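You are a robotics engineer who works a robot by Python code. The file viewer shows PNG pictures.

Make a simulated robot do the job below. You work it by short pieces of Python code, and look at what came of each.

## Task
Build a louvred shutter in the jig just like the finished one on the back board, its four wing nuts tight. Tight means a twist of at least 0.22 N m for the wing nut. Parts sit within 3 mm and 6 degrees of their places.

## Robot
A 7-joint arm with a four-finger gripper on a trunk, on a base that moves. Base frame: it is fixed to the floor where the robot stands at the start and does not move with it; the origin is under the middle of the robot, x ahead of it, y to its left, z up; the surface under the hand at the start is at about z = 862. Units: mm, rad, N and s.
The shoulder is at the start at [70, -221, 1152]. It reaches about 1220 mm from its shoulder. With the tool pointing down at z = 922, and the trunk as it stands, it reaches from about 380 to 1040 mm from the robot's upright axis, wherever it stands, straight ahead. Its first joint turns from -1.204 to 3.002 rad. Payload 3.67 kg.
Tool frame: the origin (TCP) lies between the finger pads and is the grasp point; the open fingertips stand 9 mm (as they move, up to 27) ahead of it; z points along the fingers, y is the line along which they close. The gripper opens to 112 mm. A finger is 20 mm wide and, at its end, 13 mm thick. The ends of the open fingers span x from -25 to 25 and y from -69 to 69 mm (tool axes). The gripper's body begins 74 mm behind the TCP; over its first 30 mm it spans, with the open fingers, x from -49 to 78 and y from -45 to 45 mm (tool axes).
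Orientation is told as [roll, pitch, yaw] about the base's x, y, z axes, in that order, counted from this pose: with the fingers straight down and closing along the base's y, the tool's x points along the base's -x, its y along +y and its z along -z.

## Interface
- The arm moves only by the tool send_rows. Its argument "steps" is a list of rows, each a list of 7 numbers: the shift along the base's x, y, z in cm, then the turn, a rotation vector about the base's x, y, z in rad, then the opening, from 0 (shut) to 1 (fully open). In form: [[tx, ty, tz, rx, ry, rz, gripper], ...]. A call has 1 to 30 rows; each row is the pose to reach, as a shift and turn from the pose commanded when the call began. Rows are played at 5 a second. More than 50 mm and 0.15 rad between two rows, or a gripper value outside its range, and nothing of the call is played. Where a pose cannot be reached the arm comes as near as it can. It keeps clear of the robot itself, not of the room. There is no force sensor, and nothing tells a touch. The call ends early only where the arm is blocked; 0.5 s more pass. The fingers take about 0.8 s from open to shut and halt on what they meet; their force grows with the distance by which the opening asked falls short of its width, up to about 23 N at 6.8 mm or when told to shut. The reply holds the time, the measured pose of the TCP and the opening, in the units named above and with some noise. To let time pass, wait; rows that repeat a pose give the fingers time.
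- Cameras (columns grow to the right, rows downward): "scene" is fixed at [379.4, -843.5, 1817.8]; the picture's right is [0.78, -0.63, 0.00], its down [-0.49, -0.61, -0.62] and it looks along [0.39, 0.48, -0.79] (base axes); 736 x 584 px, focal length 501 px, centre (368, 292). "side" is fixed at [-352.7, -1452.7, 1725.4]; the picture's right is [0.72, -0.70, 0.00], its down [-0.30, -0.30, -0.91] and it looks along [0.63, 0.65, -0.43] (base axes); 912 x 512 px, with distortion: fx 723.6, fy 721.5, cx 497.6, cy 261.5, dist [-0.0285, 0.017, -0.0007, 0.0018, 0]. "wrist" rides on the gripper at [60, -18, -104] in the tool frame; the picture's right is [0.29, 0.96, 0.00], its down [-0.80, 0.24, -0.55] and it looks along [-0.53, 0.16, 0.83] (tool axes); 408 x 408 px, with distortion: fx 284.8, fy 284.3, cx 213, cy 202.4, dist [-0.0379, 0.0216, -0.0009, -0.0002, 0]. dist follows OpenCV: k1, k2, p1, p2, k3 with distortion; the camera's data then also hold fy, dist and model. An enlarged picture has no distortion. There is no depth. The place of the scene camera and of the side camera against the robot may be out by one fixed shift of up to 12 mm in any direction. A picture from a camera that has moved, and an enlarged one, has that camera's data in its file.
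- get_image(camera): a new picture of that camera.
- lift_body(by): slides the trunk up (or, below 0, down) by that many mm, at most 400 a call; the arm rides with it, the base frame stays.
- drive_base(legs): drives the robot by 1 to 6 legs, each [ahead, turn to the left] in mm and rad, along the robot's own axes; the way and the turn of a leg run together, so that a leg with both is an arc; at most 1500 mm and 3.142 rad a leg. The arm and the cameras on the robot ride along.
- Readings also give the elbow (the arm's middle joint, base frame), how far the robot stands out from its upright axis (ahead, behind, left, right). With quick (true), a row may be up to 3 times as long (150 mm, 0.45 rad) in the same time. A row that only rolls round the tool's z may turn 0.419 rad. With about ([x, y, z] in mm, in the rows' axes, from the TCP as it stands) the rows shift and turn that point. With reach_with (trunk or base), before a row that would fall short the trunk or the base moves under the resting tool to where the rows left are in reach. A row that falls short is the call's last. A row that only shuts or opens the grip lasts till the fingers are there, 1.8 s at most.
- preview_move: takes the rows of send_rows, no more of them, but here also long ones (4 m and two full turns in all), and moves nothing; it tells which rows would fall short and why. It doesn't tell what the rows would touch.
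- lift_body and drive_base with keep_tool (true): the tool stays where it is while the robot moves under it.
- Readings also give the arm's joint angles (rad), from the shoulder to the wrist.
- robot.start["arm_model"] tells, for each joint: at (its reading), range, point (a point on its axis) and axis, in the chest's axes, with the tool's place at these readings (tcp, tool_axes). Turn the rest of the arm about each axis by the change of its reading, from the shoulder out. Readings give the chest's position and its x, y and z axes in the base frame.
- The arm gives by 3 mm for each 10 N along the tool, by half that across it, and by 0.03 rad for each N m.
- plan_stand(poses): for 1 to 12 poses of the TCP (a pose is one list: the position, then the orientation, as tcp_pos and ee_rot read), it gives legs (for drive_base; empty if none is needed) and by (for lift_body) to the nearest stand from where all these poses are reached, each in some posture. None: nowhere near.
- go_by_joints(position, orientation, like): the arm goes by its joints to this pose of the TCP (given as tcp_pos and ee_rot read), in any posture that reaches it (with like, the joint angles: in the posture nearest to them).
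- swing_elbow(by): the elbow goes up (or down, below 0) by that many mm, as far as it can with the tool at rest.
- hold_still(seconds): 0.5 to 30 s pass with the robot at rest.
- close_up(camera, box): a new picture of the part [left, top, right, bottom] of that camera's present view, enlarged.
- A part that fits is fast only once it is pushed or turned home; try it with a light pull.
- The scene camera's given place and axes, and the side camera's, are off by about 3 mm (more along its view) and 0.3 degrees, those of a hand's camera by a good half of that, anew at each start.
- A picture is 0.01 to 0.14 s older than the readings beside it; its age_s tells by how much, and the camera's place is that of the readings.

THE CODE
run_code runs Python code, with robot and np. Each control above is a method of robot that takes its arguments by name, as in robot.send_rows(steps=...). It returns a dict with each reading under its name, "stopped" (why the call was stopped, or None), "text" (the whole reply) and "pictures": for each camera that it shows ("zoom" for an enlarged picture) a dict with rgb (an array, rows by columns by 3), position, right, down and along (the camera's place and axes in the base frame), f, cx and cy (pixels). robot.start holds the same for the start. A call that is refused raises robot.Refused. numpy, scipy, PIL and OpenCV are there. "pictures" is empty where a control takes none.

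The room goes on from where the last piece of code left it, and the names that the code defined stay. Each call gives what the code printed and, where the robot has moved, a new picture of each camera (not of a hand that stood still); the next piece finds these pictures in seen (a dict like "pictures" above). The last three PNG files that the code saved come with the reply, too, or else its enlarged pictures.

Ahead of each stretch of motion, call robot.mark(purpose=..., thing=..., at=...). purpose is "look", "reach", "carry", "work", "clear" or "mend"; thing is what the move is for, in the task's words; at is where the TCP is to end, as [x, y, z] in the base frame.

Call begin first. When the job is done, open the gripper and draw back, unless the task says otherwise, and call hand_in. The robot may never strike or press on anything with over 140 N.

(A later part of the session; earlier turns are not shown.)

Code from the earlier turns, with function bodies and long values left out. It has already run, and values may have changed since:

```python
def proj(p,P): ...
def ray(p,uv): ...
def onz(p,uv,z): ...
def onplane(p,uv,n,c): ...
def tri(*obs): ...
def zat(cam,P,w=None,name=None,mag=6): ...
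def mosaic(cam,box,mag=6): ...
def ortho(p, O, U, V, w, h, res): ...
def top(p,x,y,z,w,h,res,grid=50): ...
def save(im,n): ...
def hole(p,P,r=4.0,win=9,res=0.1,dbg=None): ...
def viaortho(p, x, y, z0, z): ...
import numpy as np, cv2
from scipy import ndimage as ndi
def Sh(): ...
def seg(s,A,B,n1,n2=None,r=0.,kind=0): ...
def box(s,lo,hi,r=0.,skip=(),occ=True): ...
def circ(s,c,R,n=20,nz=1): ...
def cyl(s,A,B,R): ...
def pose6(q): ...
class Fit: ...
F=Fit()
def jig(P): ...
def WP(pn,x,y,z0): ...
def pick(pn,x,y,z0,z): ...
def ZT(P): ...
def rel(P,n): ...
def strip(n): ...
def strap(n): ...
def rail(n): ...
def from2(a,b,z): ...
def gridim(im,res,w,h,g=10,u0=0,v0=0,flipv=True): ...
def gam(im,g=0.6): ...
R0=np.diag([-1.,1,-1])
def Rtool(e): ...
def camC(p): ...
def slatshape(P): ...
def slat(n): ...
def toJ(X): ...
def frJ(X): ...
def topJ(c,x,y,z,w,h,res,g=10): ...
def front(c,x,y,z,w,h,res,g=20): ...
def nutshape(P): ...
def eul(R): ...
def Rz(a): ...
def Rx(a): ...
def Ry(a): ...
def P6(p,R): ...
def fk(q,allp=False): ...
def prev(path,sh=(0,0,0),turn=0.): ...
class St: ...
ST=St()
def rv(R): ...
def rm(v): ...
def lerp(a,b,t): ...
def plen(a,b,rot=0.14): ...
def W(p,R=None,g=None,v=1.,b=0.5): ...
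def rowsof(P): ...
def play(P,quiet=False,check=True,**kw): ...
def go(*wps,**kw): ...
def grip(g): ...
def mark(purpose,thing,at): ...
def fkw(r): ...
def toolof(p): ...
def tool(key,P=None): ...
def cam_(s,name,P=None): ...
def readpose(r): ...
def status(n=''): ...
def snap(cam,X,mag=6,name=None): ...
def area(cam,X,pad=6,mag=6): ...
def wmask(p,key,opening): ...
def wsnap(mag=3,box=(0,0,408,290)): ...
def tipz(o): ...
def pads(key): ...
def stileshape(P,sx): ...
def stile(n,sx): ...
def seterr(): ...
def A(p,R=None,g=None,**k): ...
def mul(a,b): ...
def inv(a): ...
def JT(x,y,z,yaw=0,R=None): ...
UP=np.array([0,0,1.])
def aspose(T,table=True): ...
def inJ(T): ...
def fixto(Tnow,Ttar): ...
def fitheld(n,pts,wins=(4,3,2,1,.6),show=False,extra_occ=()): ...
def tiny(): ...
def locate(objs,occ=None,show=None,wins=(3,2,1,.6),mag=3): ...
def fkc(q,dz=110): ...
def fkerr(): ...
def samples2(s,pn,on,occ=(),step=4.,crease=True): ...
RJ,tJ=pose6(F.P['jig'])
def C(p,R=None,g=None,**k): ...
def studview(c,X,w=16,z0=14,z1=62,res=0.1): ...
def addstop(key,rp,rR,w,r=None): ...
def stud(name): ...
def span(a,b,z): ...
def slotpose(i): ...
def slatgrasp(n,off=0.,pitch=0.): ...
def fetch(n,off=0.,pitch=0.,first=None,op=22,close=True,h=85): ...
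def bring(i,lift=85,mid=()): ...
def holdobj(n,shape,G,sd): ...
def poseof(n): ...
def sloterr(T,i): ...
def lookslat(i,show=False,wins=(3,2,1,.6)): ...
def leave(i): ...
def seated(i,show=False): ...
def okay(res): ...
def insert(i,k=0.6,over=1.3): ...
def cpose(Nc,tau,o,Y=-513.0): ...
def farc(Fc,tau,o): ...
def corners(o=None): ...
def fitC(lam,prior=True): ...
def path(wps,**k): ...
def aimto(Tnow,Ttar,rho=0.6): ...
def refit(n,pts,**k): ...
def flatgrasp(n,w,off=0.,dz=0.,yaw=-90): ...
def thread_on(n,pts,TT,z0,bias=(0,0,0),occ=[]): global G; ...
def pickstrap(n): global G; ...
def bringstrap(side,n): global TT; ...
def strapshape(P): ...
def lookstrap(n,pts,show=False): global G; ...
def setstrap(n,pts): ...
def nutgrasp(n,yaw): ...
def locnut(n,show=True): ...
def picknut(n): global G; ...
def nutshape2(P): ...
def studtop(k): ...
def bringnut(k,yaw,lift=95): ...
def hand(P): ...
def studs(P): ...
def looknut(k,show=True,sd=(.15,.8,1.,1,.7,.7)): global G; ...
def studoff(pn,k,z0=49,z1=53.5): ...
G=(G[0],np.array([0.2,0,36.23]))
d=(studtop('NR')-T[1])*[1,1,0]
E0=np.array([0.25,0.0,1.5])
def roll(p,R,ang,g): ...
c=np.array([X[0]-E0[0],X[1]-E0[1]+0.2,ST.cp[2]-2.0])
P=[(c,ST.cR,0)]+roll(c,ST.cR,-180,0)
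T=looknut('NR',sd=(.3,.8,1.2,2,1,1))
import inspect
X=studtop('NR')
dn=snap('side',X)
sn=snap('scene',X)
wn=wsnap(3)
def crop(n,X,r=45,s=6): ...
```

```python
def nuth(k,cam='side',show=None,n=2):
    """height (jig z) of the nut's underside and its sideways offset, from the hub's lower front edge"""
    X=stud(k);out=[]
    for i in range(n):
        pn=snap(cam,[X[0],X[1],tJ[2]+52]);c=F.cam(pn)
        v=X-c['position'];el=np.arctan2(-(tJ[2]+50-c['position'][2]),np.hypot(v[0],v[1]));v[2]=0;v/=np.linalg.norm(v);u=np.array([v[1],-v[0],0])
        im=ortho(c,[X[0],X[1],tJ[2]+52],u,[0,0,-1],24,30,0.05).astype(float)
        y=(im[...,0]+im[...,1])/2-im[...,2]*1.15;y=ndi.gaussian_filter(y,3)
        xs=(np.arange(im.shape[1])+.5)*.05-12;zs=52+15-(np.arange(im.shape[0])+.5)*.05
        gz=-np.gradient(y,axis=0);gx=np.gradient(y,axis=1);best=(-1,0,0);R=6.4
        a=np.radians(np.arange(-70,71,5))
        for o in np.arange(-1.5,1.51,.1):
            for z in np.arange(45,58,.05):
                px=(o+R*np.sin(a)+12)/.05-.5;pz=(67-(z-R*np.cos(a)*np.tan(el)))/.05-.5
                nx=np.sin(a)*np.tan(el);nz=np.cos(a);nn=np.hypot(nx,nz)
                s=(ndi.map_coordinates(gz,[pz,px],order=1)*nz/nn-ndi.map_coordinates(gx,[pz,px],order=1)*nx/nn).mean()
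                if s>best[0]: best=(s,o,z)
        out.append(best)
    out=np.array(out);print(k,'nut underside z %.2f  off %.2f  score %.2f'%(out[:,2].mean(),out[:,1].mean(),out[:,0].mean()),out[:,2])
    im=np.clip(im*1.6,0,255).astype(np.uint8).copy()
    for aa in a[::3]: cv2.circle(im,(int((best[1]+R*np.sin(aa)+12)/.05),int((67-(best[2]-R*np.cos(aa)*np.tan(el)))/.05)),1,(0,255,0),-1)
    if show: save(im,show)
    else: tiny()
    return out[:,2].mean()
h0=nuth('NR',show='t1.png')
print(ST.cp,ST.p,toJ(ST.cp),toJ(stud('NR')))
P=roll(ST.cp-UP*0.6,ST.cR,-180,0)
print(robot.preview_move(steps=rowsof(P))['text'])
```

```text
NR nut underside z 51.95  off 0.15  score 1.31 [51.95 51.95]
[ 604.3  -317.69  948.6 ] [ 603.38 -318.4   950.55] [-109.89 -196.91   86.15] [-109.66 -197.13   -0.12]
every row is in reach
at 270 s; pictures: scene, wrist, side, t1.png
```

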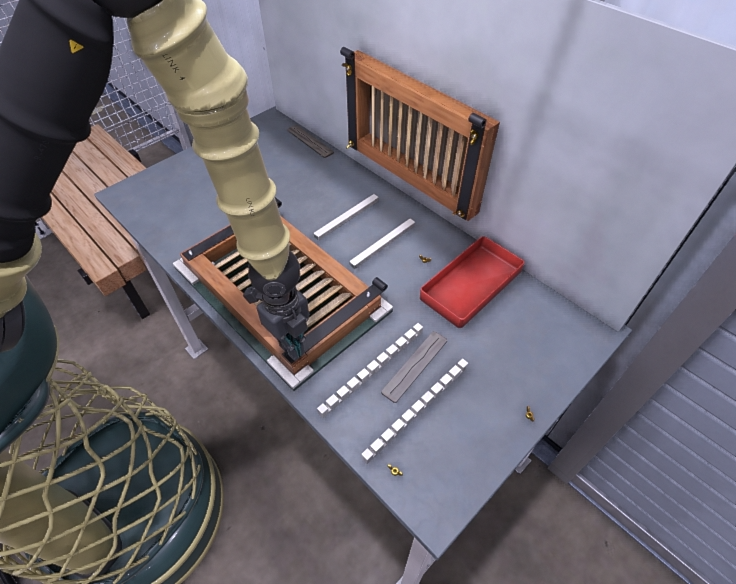

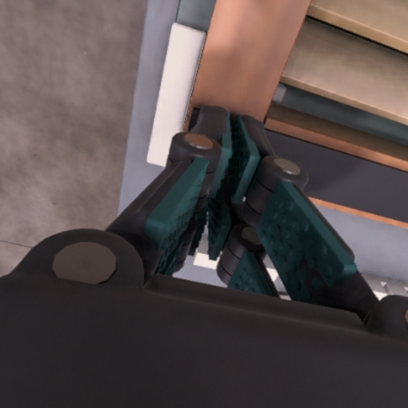

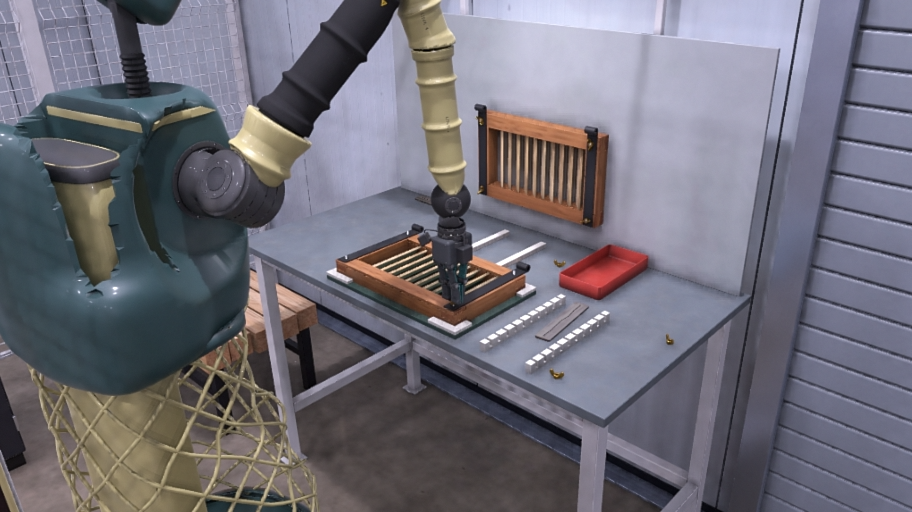

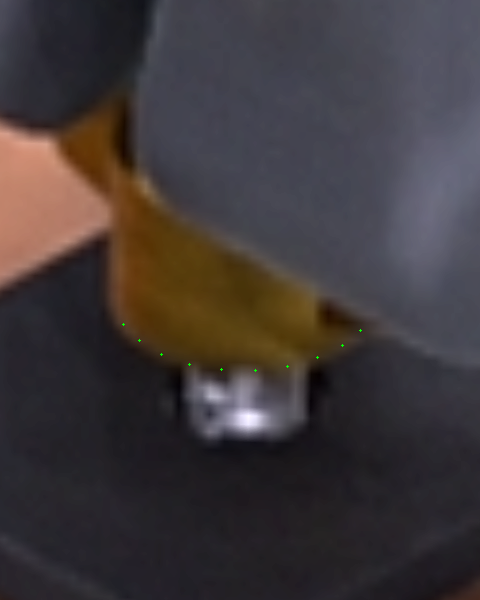

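```python
cNR=ST.cp.copy()
mark('work','wing nut',cNR)
play(roll(cNR-UP*0.6,ST.cR,-180,0));fkerr();print(ST.r['text'])
h1=nuth('NR',show='t1.png')
```

```text
#110 t=272.1 rows 8 tool [ 603.41 -317.17  950.25] err [-0.89  0.52  2.26] rot [ 0.3  -0.27  0.05] open 3.3 q [ 2.37  0.06 -0.64  2.4   1.44 -0.4   2.97]
   fk err [-0.38  0.87  2.02] [ 0.28 -0.2  -0.08] elbow [579.5, -125.7, 1610.5] chest [71.0, 9.4, 1262.4]
time_s: 272.1
tcp_pos: [603.8, -317.1, 950.3]
ee_rot: [-0.004, -0.005, 1.659]
opening: 3.3
joint angles: [2.367, 0.058, -0.639, 2.395, 1.438, -0.403, 2.967]
elbow: [579.5, -125.7, 1610.5]
joints allow a turn about the tool's z of: [0.0, -6.283]
trunk travel left (down, up): [-710.0, 130.0]
robot x, y, heading: [71.2, 5.2, 0.286]
stands out: [546.0, 280.0, 300.0, 554.0]
chest position: [71.0, 9.4, 1262.4]
chest axes: [[0.9594, 0.2821, 0.0001], [-0.2821, 0.9594, 0.0006], [0.0001, -0.0006, 1.0]]
NR nut underside z 51.32  off 0.30  score 1.13 [51.35 51.3 ]
at 272 s; pictures: scene, wrist, side, t1.png
```

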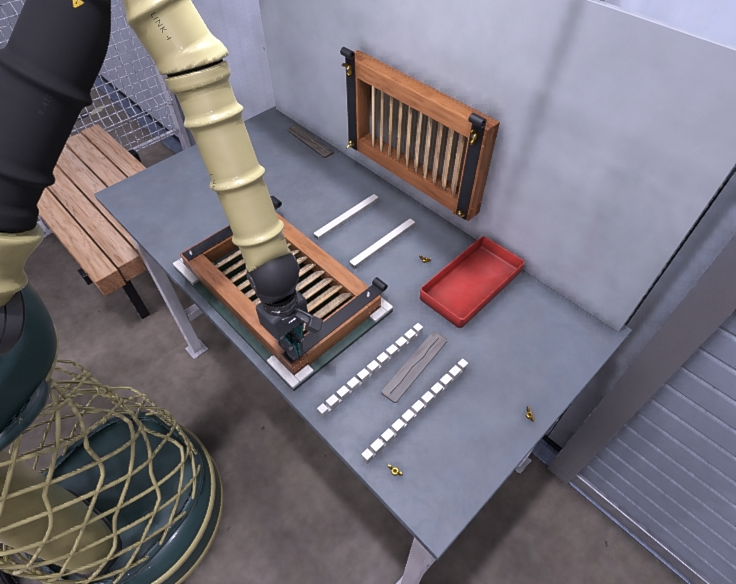

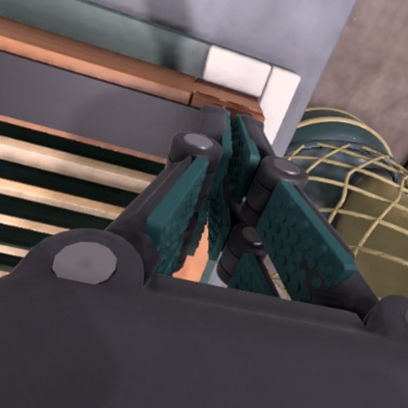

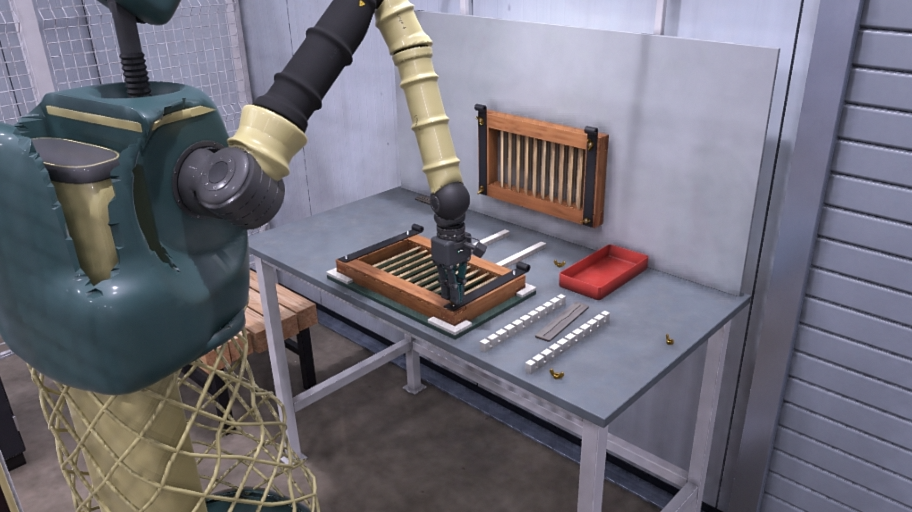

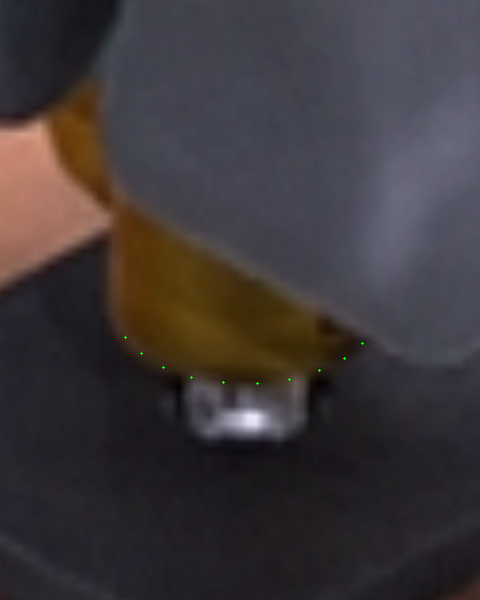

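```python
def easeroll(p0,p1,R,ang,g,ends=(0.5,0.5),step=0.415):
    """roll rows from p0 to p1 with softer first and last rows"""
    A=abs(np.radians(ang));n=1
    while True:
        w=np.ones(n);w[0]=min(w[0],ends[0]);w[-1]=min(w[-1],ends[1])
        if w.sum()*step>=A: break
        n+=1
    s=np.cumsum(w)/w.sum()
    return [(p0+(p1-p0)*x,Rz(ang*x)@R,g) for x in s]
def cpos(k,h,dz=34.0):
    X=stud(k);return np.array([X[0]-E0[0],X[1]-E0[1],tJ[2]+h+dz])
def rollback(k,h,ang=360,g=44):
    p=cpos(k,h);mark('work','wing nut',p)
    play([(ST.cp,ST.cR,g)]+easeroll(ST.cp,p,ST.cR,ang,g))
def turn(k,h0,h1,ang=360,shut=True,ends=(0.5,0.5),step=0.415):
    p=cpos(k,h1);mark('work','wing nut',p)
    play(([(ST.cp,ST.cR,0)] if shut else [])+easeroll(ST.cp,p,ST.cR,-ang,0,ends,step))
rollback('NR',h1);h1b=nuth('NR',show='t1.png');print(ST.r['text'])
```

```text
PREVIEW would fall short: row 10, 11, 12, 13, 14 (row 10: joint 7 at its end (1 is at the shoulder); short by 1.0 mm and 2.862 rad; another posture of the arm reaches the last pose; with reach_with the robot looks for a place from which the rows are in reach)
Traceback (most recent call last):
  File "code99", line 18, in <module>
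    rollback('NR',h1);h1b=nuth('NR',show='t1.png');print(ST.r['text'])
    ~~~~~~~~^^^^^^^^^
  File "code99", line 14, in rollback
    play([(ST.cp,ST.cR,g)]+easeroll(ST.cp,p,ST.cR,ang,g))
    ~~~~^^^^^^^^^^^^^^^^^^^^^^^^^^^^^^^^^^^^^^^^^^^^^^^^^
RuntimeError: preview
at 272 s; pictures: scene, wrist, side
```

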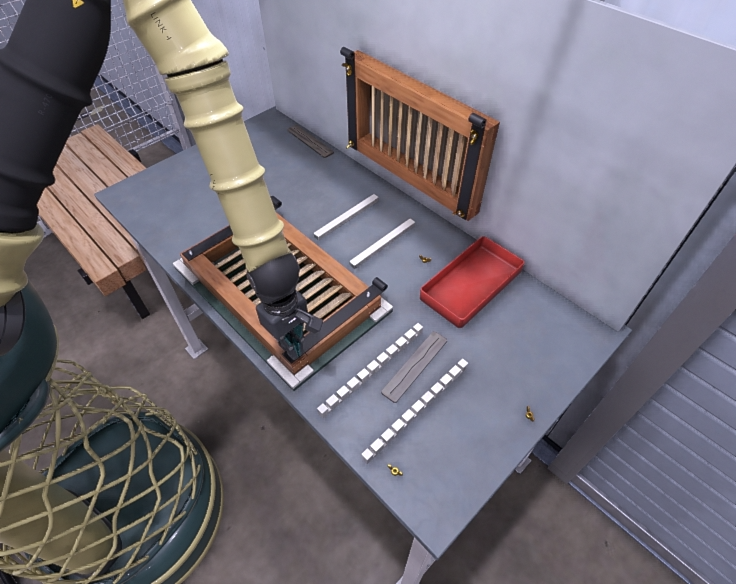

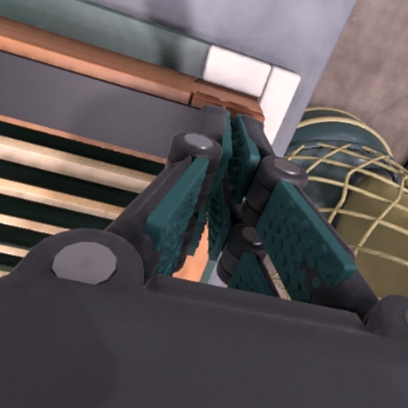

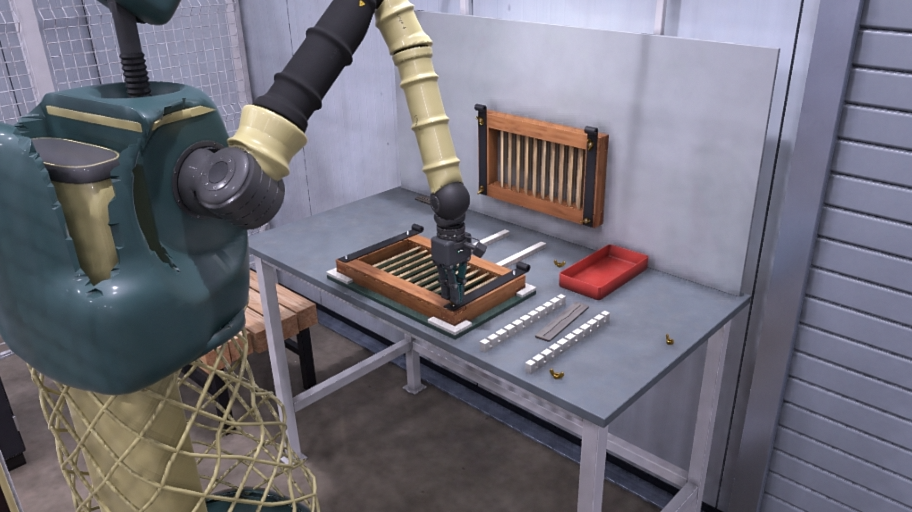

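```python
P=[(ST.cp,ST.cR,44)]+easeroll(ST.cp,cpos('NR',h1),ST.cR,360,44)
print(np.array(rowsof(P))[:,5])
_rowsof=rowsof
def rowsof(P,*a,**k):
    rows=_rowsof(P,*a,**k);prev=np.zeros(3)
    for r in rows:
        v=np.array(r[3:6],float);n=np.linalg.norm(v)
        if n>1e-3 and np.linalg.norm(prev)<5.5:
            v=min([v*(n+2*np.pi*m)/n for m in (-1,0,1)],key=lambda x:np.linalg.norm(x-prev))
        elif np.linalg.norm(prev)>=5.5:
            e=prev/np.linalg.norm(prev);v=min([e*(v@e+2*np.pi*m) for m in (0,1,2)],key=lambda x:np.linalg.norm(x-prev))
        r[3:6]=[float(x) for x in v];prev=v
    return rows
print(np.array(rowsof(P)))
print(robot.preview_move(steps=rowsof(P))['text'])
```

```text
[ 0.    0.2   0.59  0.98  1.37  1.77  2.16  2.55  2.95 -2.95 -2.55 -2.16 -1.77 -1.37 -0.98 -0.59 -0.2  -0.  ]
[[ 0.    0.    0.    0.    0.    0.    0.39]
 [ 0.   -0.   -0.    0.    0.    0.2   0.39]
 [ 0.   -0.   -0.    0.    0.    0.59  0.39]
 [ 0.   -0.   -0.    0.    0.    0.98  0.39]
 [ 0.   -0.   -0.    0.    0.    1.37  0.39]
 [ 0.   -0.01 -0.01  0.    0.    1.77  0.39]
 [ 0.   -0.01 -0.01  0.    0.    2.16  0.39]
 [ 0.   -0.01 -0.01  0.    0.    2.55  0.39]
 [ 0.   -0.01 -0.01  0.    0.    2.95  0.39]
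 [ 0.   -0.01 -0.01  0.    0.    3.34  0.39]
 [ 0.   -0.01 -0.01  0.    0.    3.73  0.39]
 [ 0.   -0.01 -0.01  0.    0.    4.12  0.39]
 [ 0.   -0.01 -0.02  0.    0.    4.52  0.39]
 [ 0.   -0.02 -0.02 -0.   -0.    4.91  0.39]
 [ 0.   -0.02 -0.02 -0.   -0.    5.3   0.39]
 [ 0.   -0.02 -0.02 -0.   -0.    5.69  0.39]
 [ 0.   -0.02 -0.02 -0.   -0.    6.09  0.39]
 [ 0.   -0.02 -0.02 -0.   -0.    6.28  0.39]]
every row is in reach
at 272 s; pictures: scene, wrist, side
```

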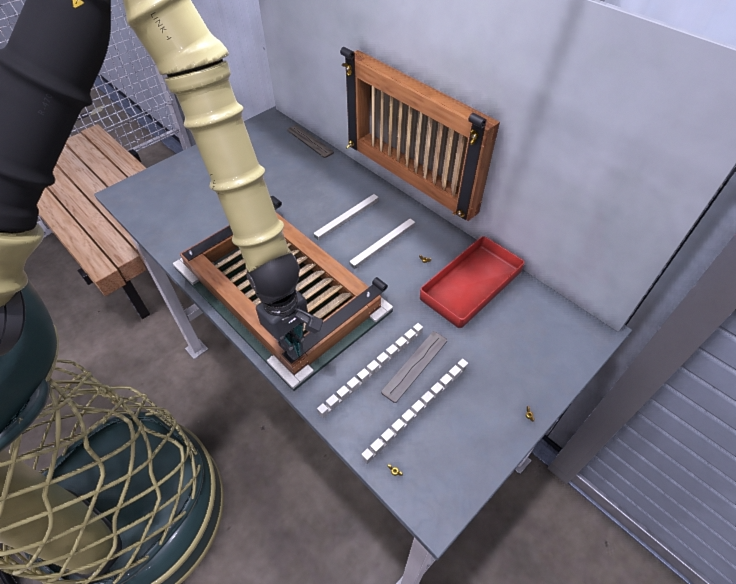

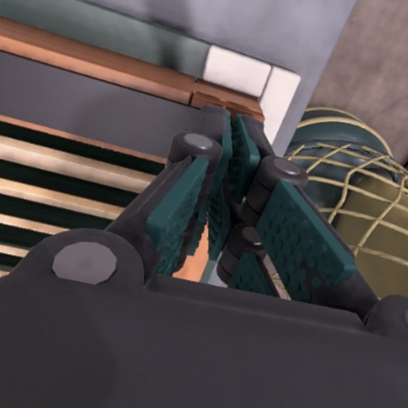

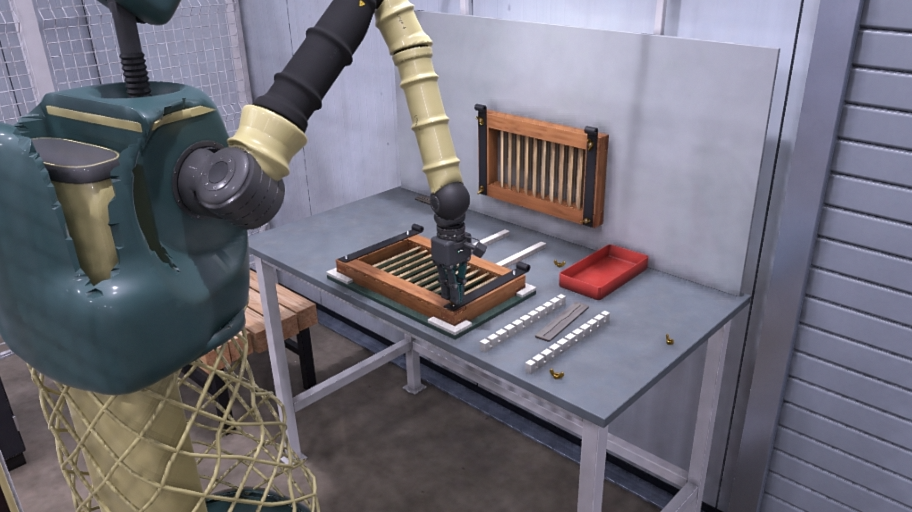

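```python
rollback('NR',h1);fkerr();h1b=nuth('NR',show='t1.png');print(ST.r['text'])
```

```text
#111 t=276.4 rows 18 tool [ 604.77 -316.95  948.29] err [0.46 0.94 0.52] rot [ 0.07 -0.    0.12] open 44.1 q [ 2.67  0.56 -0.44  2.39 -1.27 -0.24 -0.77]
   fk err [-0.56  1.39  1.5 ] [0.13 0.05 0.17] elbow [498.1, -395.5, 1633.6] chest [69.8, 9.8, 1262.6]
NR nut underside z 51.75  off 1.50  score 0.43 [51.8 51.7]
time_s: 276.4
tcp_pos: [604.8, -317.2, 947.9]
ee_rot: [0.0, -0.002, 1.659]
opening: 44.1
joint angles: [2.67, 0.555, -0.438, 2.391, -1.271, -0.244, -0.77]
elbow: [498.1, -395.5, 1633.6]
joints allow a turn about the tool's z of: [6.283, -2.269]
trunk travel left (down, up): [-710.0, 130.0]
robot x, y, heading: [71.2, 5.2, 0.286]
stands out: [488.0, 280.0, 300.0, 599.0]
chest position: [69.8, 9.8, 1262.6]
chest axes: [[0.9593, 0.2822, -0.0004], [-0.2822, 0.9593, 0.0005], [0.0005, -0.0004, 1.0]]
at 276 s; pictures: scene, wrist, side, t1.png
```

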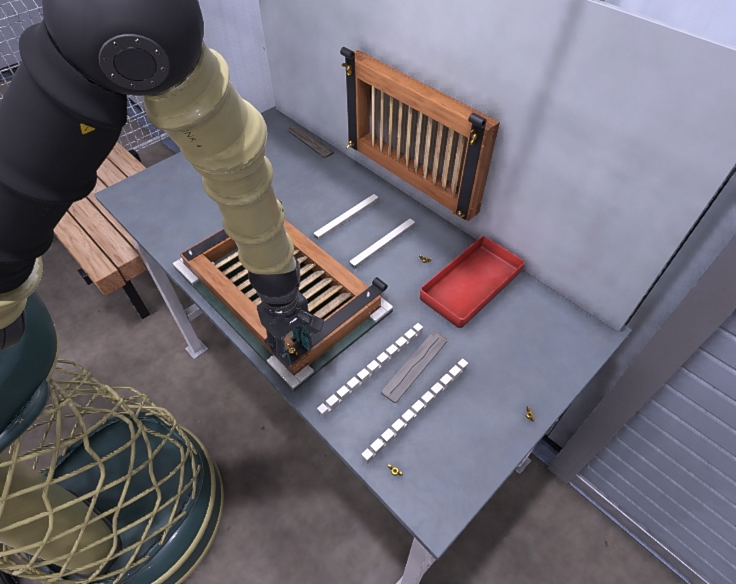

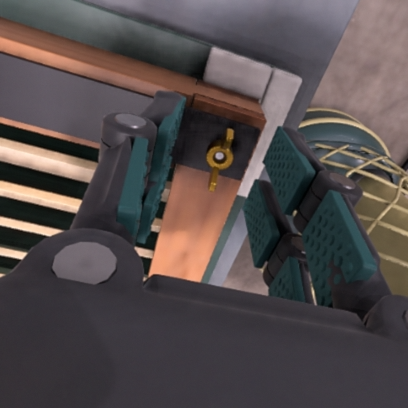

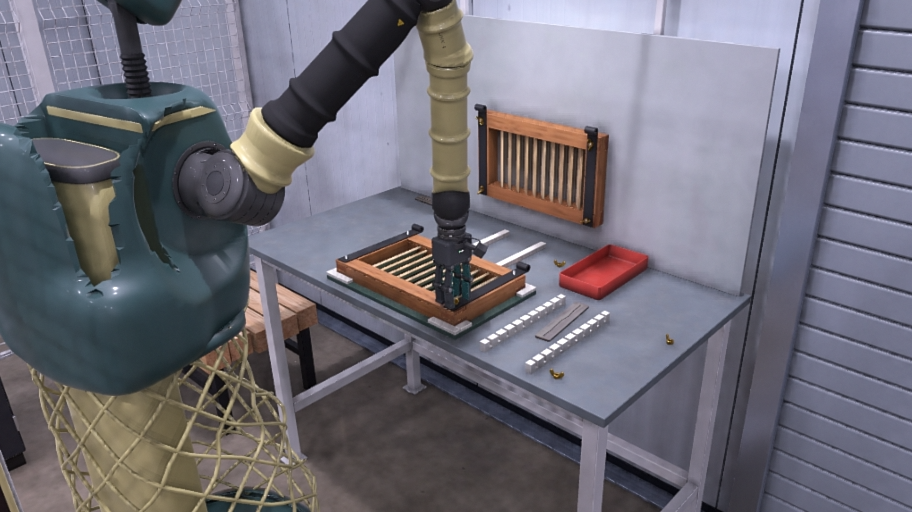

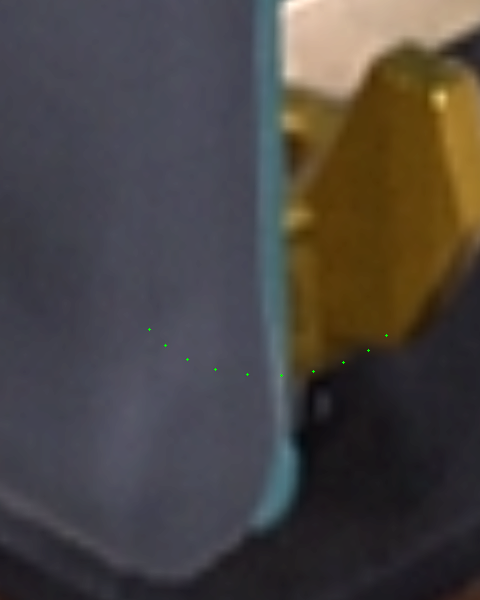

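```python
cpos.__defaults__=(34.4,)
turn('NR',h1,h1-1.2);fkerr();h2=nuth('NR',show='t1.png')
```

```text
#112 t=280.6 rows 18 tool [ 603.28 -317.29  947.58] err [-1.02  0.6   0.61] rot [ 0.01 -0.06 -0.44] open 3.1 q [ 2.36  0.05 -0.64  2.39  1.44 -0.41  2.97]
   fk err [0.69 0.08 1.9 ] [-0.03 -0.1  -0.38] elbow [583.8, -120.2, 1606.8] chest [71.0, 10.0, 1262.6]
NR nut underside z 50.47  off 0.40  score 1.03 [50.45 50.5 ]
at 281 s; pictures: scene, wrist, side, t1.png
```

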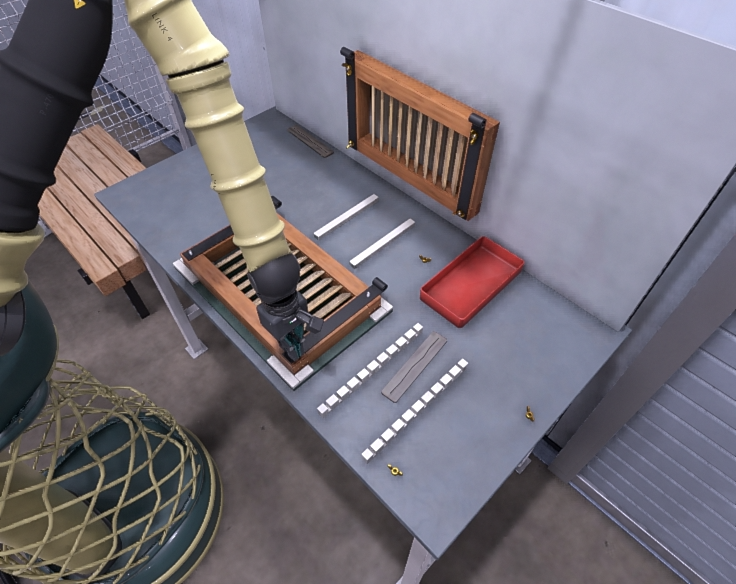

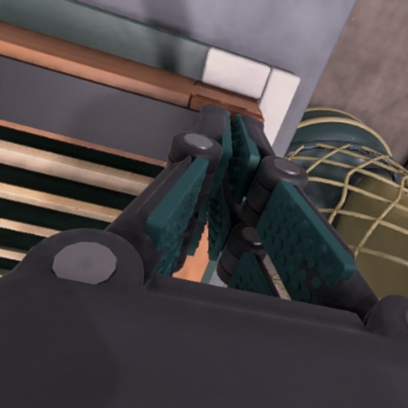

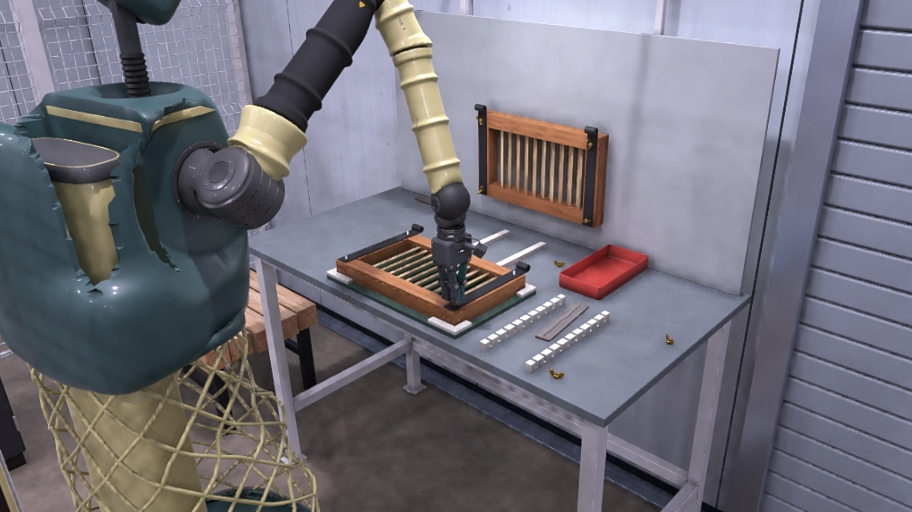

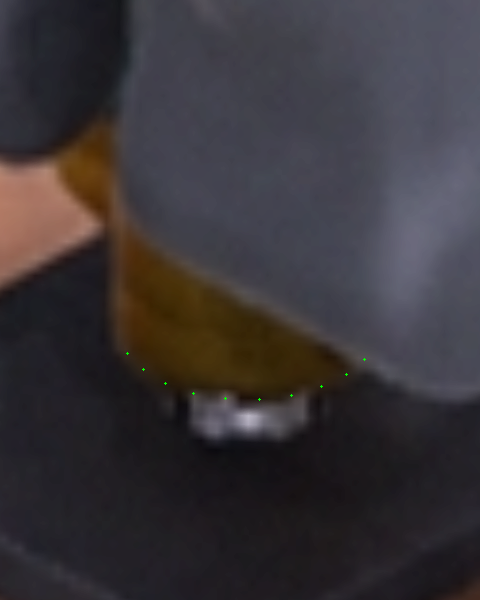

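```python
h=50.4
for i in range(2):
    rollback('NR',h);turn('NR',h,h-1);h-=1
    hm=nuth('NR',show='t%d.png'%(i+1))
    if ST.open>4 or ST.r['stopped']: break
```

```text
#113 t=285.1 rows 18 tool [ 604.02 -317.8   948.28] err [-0.29  0.09  1.03] rot [-0.06  0.28  0.12] open 44.0 q [ 2.67  0.55 -0.44  2.39 -1.25 -0.24 -0.79]
#114 t=289.5 rows 18 tool [ 604.17 -317.57  947.9 ] err [-0.14  0.32  1.65] rot [ 0.1   0.25 -0.4 ] open 3.2 q [ 2.35  0.04 -0.65  2.39  1.42 -0.42  3.  ]
NR nut underside z 49.52  off 0.30  score 0.90 [49.5  49.55]
#115 t=293.8 rows 18 tool [ 603.31 -318.34  947.51] err [-1.   -0.45  1.26] rot [ 0.02 -0.05  0.07] open 43.8 q [ 2.66  0.54 -0.44  2.39 -1.26 -0.22 -0.77]
#116 t=298.1 rows 18 tool [ 603.28 -317.51  946.7 ] err [-1.02  0.38  1.46] rot [-0.01 -0.2  -0.25] open 3.0 q [ 2.35  0.05 -0.64  2.39  1.46 -0.41  2.95]
NR nut underside z 48.55  off 0.10  score 0.53 [48.55 48.55]
at 298 s; pictures: scene, wrist, side, t1.png, t2.png
```

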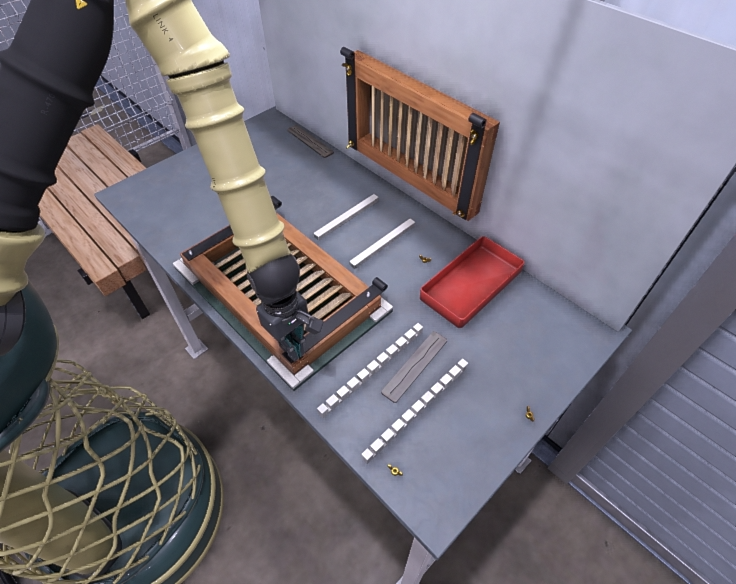

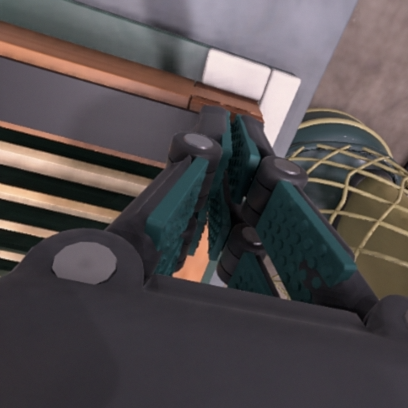

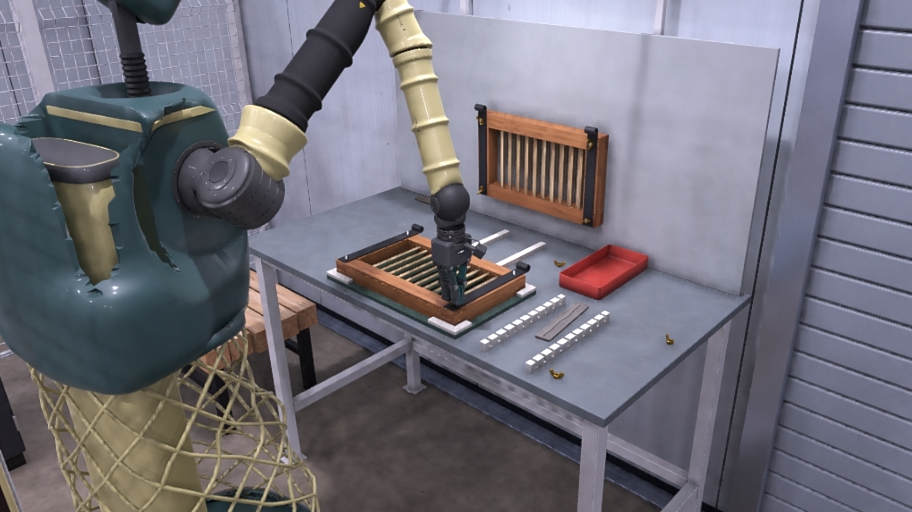

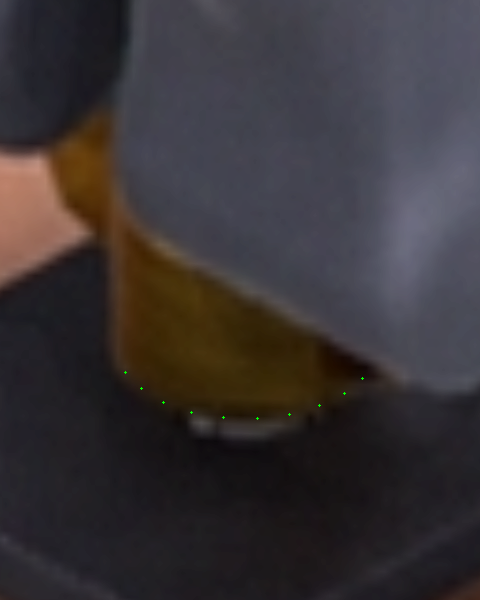

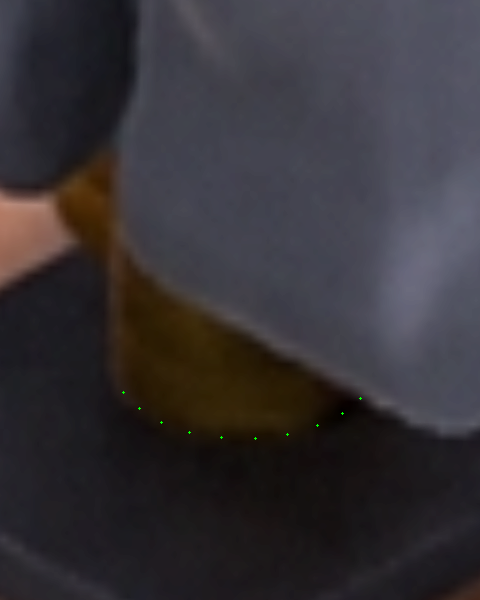

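```python
h=48.5
rollback('NR',h);turn('NR',h,h-.8,ang=290)
if ST.open<3.8: turn('NR',h-.8,h-1,ang=70,shut=False)
hm=nuth('NR',show='t1.png')
```

```text
#117 t=302.4 rows 18 tool [ 604.24 -317.67  947.01] err [-0.06  0.22  1.67] rot [ 0.15 -0.13  0.36] open 43.9 q [ 2.65  0.53 -0.45  2.39 -1.25 -0.21 -0.79]
#118 t=306.4 rows 15 tool [ 603.98 -319.33  945.67] err [-0.32 -1.44  1.12] rot [-0.04  0.28 -0.58] open 3.3 q [ 2.46  0.21 -0.56  2.39  1.21 -0.21  1.94]
#119 t=307.5 rows 4 tool [ 603.6  -319.93  945.39] err [-0.7  -2.05  1.05] rot [ 0.04  0.08 -0.18] open 3.3 q [ 2.35  0.05 -0.64  2.39  1.45 -0.42  2.96]
NR nut underside z 47.70  off 0.05  score 0.52 [47.65 47.75]
at 307 s; pictures: scene, wrist, side, t1.png
```

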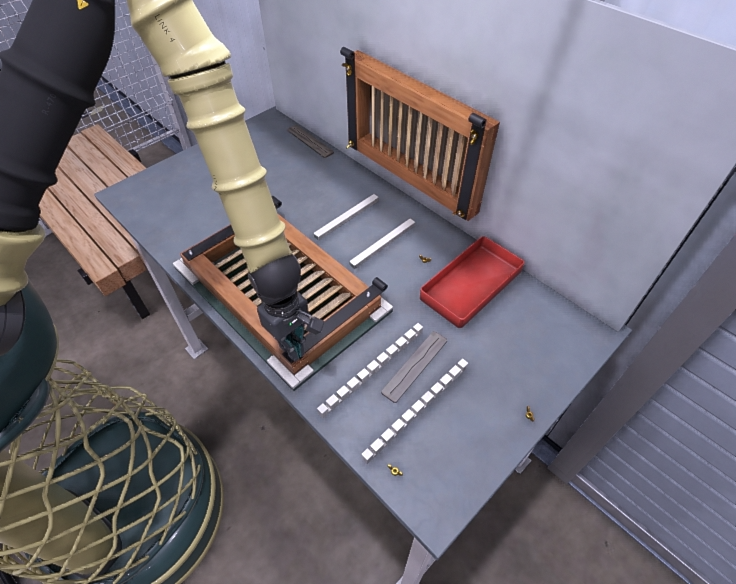

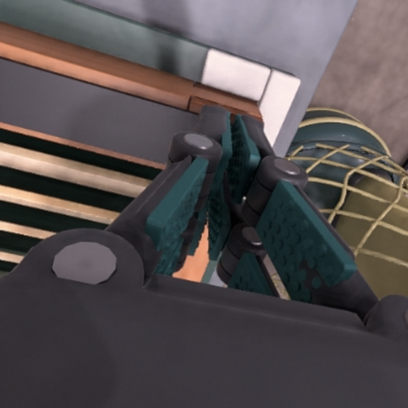

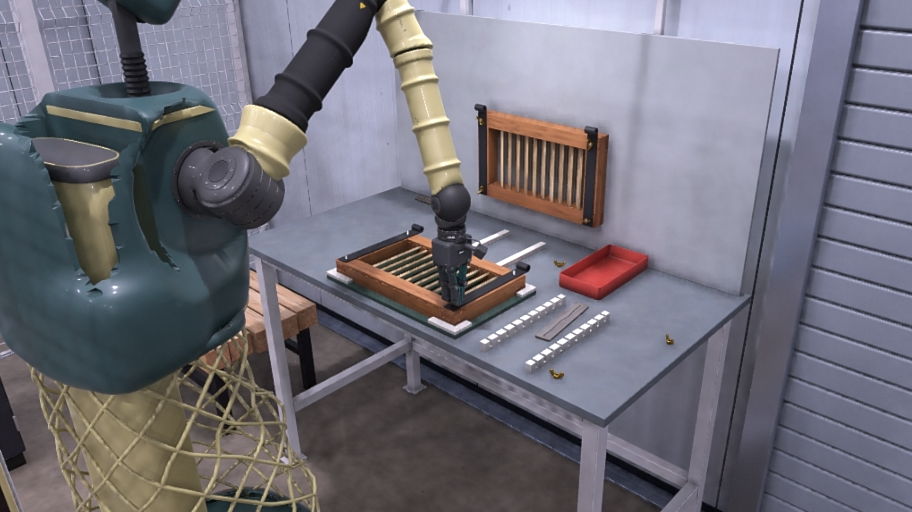

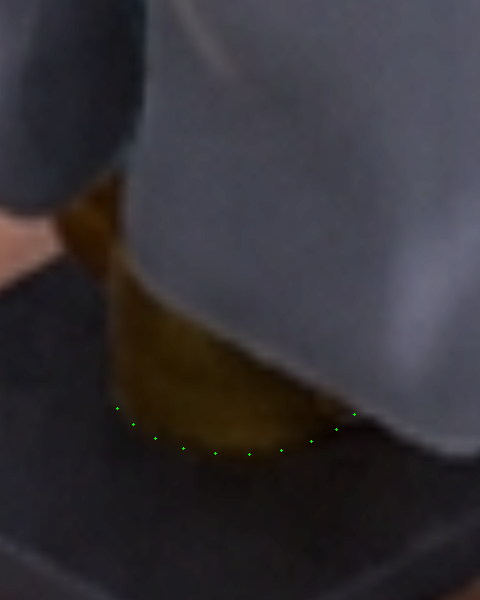

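```python
def lag(): return np.degrees(rv(ST.rR@ST.cR.T))[2]
h=47.6
rollback('NR',h);tot=0;LOG=[]
for i,a in enumerate([70,45,45,45,45,45,45]):
    turn('NR',h,h-a/360,ang=a,shut=(i==0),ends=(1,1));h-=a/360;tot+=a;LOG.append((tot,ST.open,lag()))
    if ST.open>3.8 or lag()>0.6: break
print(LOG);hm=nuth('NR',show='t1.png');wn=wsnap(3);save(F.pics[wn]['rgb'],'t2.png')
```

```text
#120 t=311.8 rows 18 tool [ 603.98 -319.11  945.58] err [-0.32 -1.22  1.13] rot [0.15 0.17 0.17] open 44.3 q [ 2.64  0.51 -0.45  2.39 -1.18 -0.19 -0.85]
#121 t=313.4 rows 4 tool [ 604.88 -317.51  945.75] err [0.57 0.38 1.49] rot [ 0.03 -0.19 -0.02] open 3.6 q [ 2.58  0.41 -0.48  2.39 -0.58 -0.09 -0.18]
#122 t=314.2 rows 2 tool [ 604.63 -319.15  945.23] err [ 0.32 -1.27  1.1 ] rot [-0.16 -0.2   0.42] open 3.6 q [ 2.56  0.37 -0.49  2.39 -0.19 -0.07  0.21]
#123 t=314.9 rows 2 tool [ 604.2  -319.82  946.35] err [-0.1  -1.93  2.35] rot [-0.27  0.14  0.21] open 3.6 q [ 2.55  0.35 -0.5   2.39  0.21 -0.08  0.6 ]
#124 t=315.8 rows 2 tool [ 602.89 -317.7   947.03] err [-1.41  0.19  3.16] rot [-0.03  0.09  1.07] open 12.8 q [ 2.53  0.32 -0.51  2.39  0.6  -0.09  0.99]
[(70, 3.6, np.float64(-0.07645039522564354)), (115, 3.6, np.float64(0.4620528572529127)), (160, 3.6, np.float64(0.2550518872711577)), (205, 12.8, np.float64(1.1379611551834343))]
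NR nut underside z 48.05  off 1.50  score 0.11 [48.  48.1]
at 316 s; pictures: scene, wrist, side, t1.png, t2.png
```

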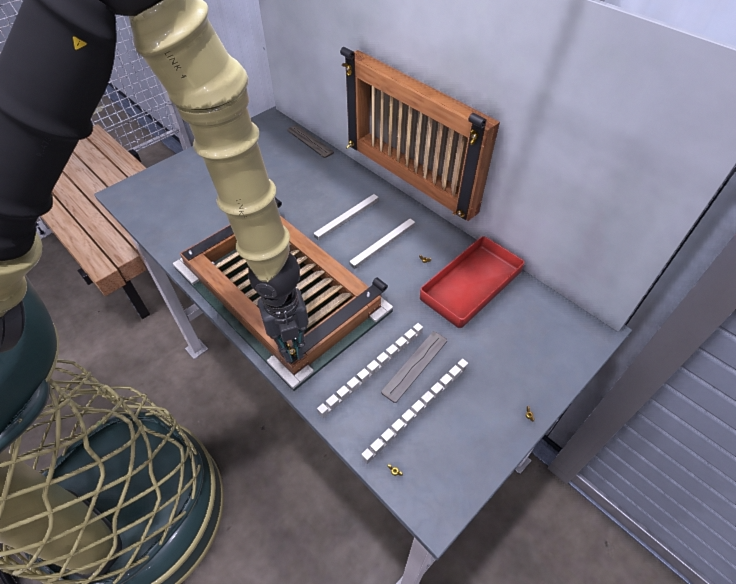

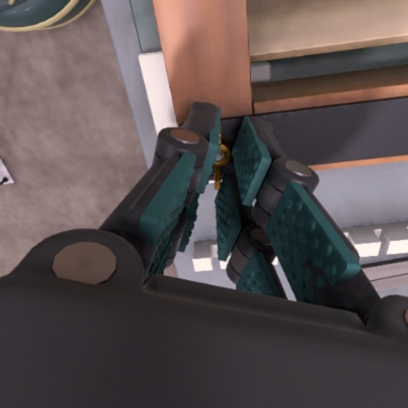

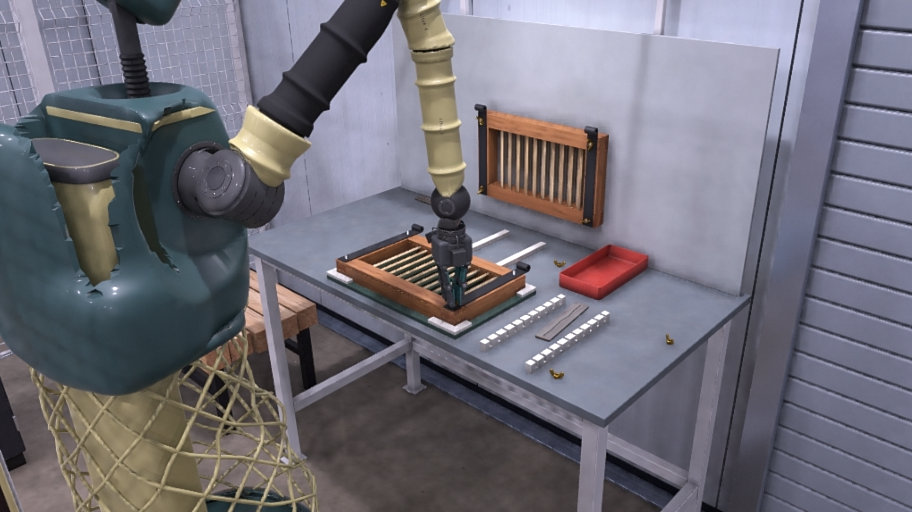

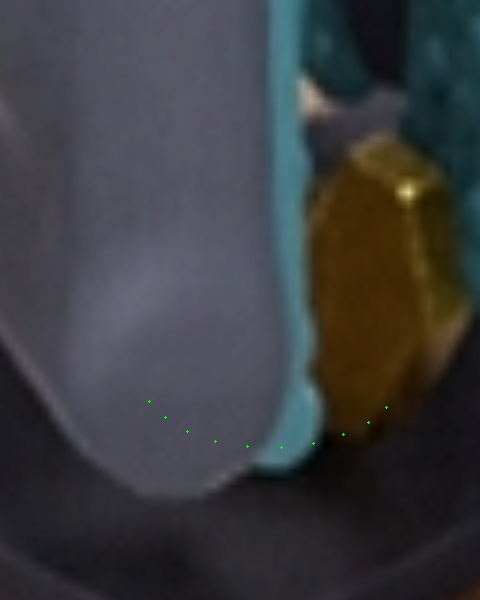

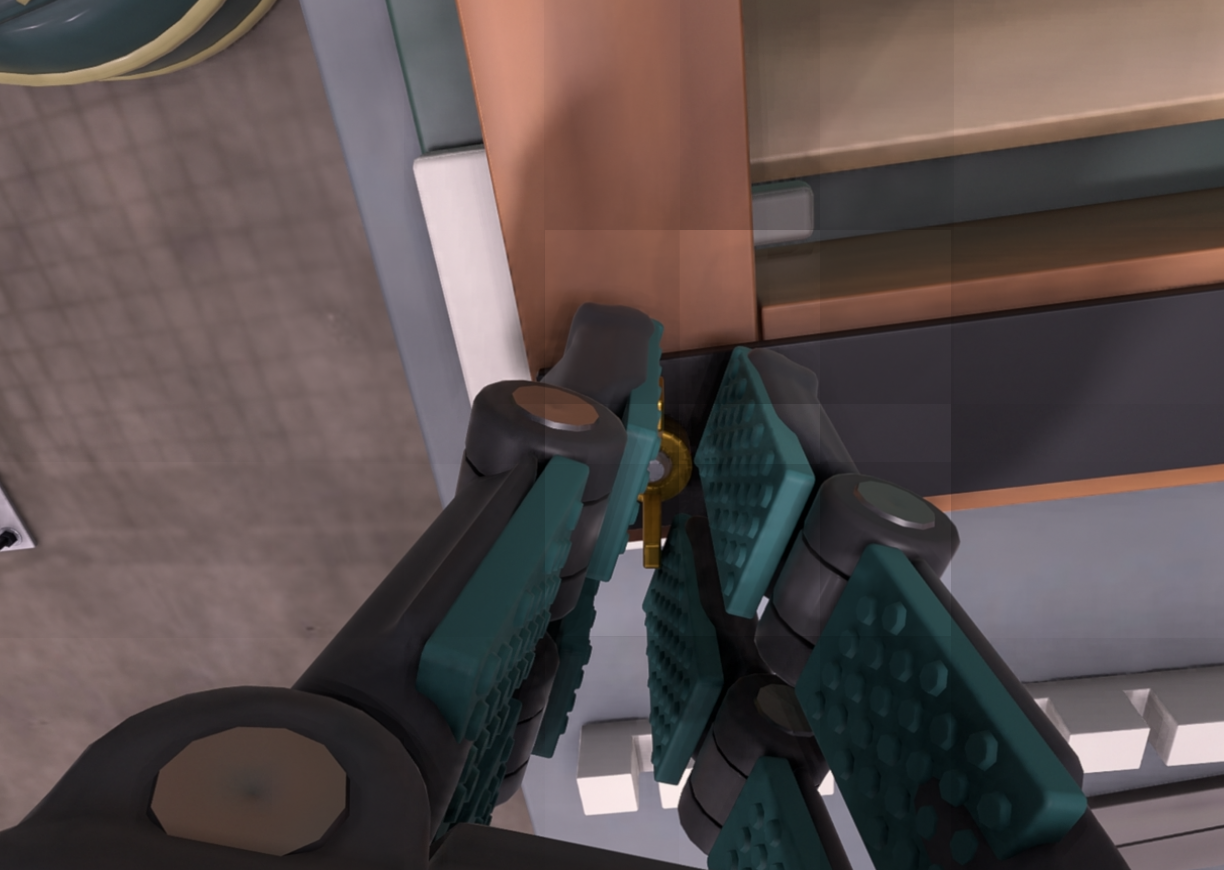

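```python
YAW=95-205.   # unwrapped hand yaw now
print(np.degrees(rv(ST.cR@R0.T)))
def prev(seq):
    rows=[[*((np.array(p)-ST.cp)/10),0,0,float(np.radians(y-YAW)),0.2] for p,y in seq]
    try: return robot.preview_move(steps=rows)['text']
    except Exception as e: return 'ERR '+str(e)
up=ST.cp+UP*60
for k in ['NL','FL','FR']:
    p=cpos(k,50)
    print(k,p)
    ys=list(np.arange(YAW+20,330,20));print('  ccw',ys[0],prev([(up,YAW),(p+UP*60,YAW)]+[(p,y) for y in ys])[:200])
    ys=list(np.arange(YAW-10,-380,-10));print('  cw',ys[0],prev([(up,YAW),(p+UP*60,YAW)]+[(p,y) for y in ys])[:200])
tiny()
```

```text
[  -0.   -0. -110.]
NL [570.31  76.65 946.85]
  ccw -90.0 ERR 7.3303828583761845 is not a number from -6.98132 to 6.98132
  cw -120.0 would fall short: row 8, 9, 10, 11, 12, 13, 14, 15, 16, 17, 18, 19, 20, 21, 22, 23, 24, 25 (row 8: the arm would meet the robot's body; short by 1.0 mm and 0.175 rad; another posture of the arm reache
FL [789.43  95.   946.85]
  ccw -90.0 ERR 7.3303828583761845 is not a number from -6.98132 to 6.98132
  cw -120.0 would fall short: row 9, 10, 11, 12, 13, 14, 15, 16, 17, 18, 19, 20, 21, 22, 23, 24, 25, 26 (row 9: the arm would meet the robot's body; short by 0.0 mm and 0.14 rad; another posture of the arm reache
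FR [ 823.71 -299.51  946.85]
  ccw -90.0 ERR 7.3303828583761845 is not a number from -6.98132 to 6.98132
  cw -120.0 would fall short: row 16, 17, 18, 19, 20, 21, 22, 23, 24, 25, 26, 27, 28 (row 16: joint 2, 7 at its end (1 is at the shoulder); short by 1.0 mm and 0.14 rad; another posture of the arm reaches the las
at 316 s; pictures: scene, wrist, side, t1.png
```

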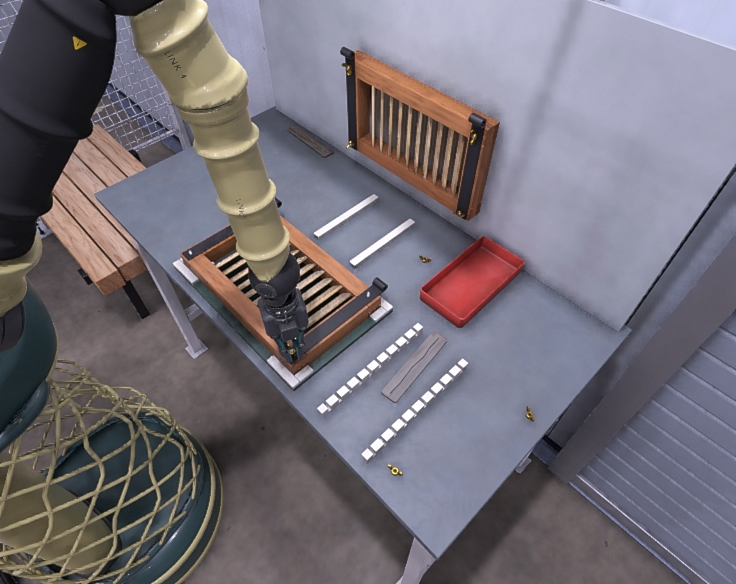

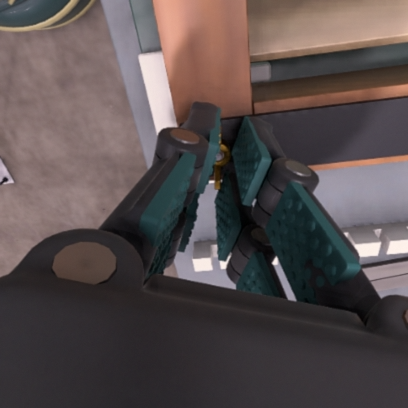

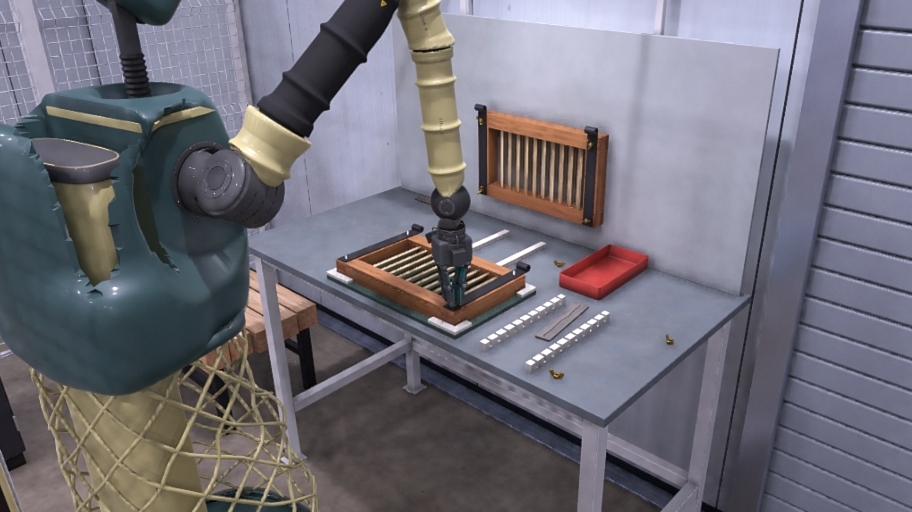

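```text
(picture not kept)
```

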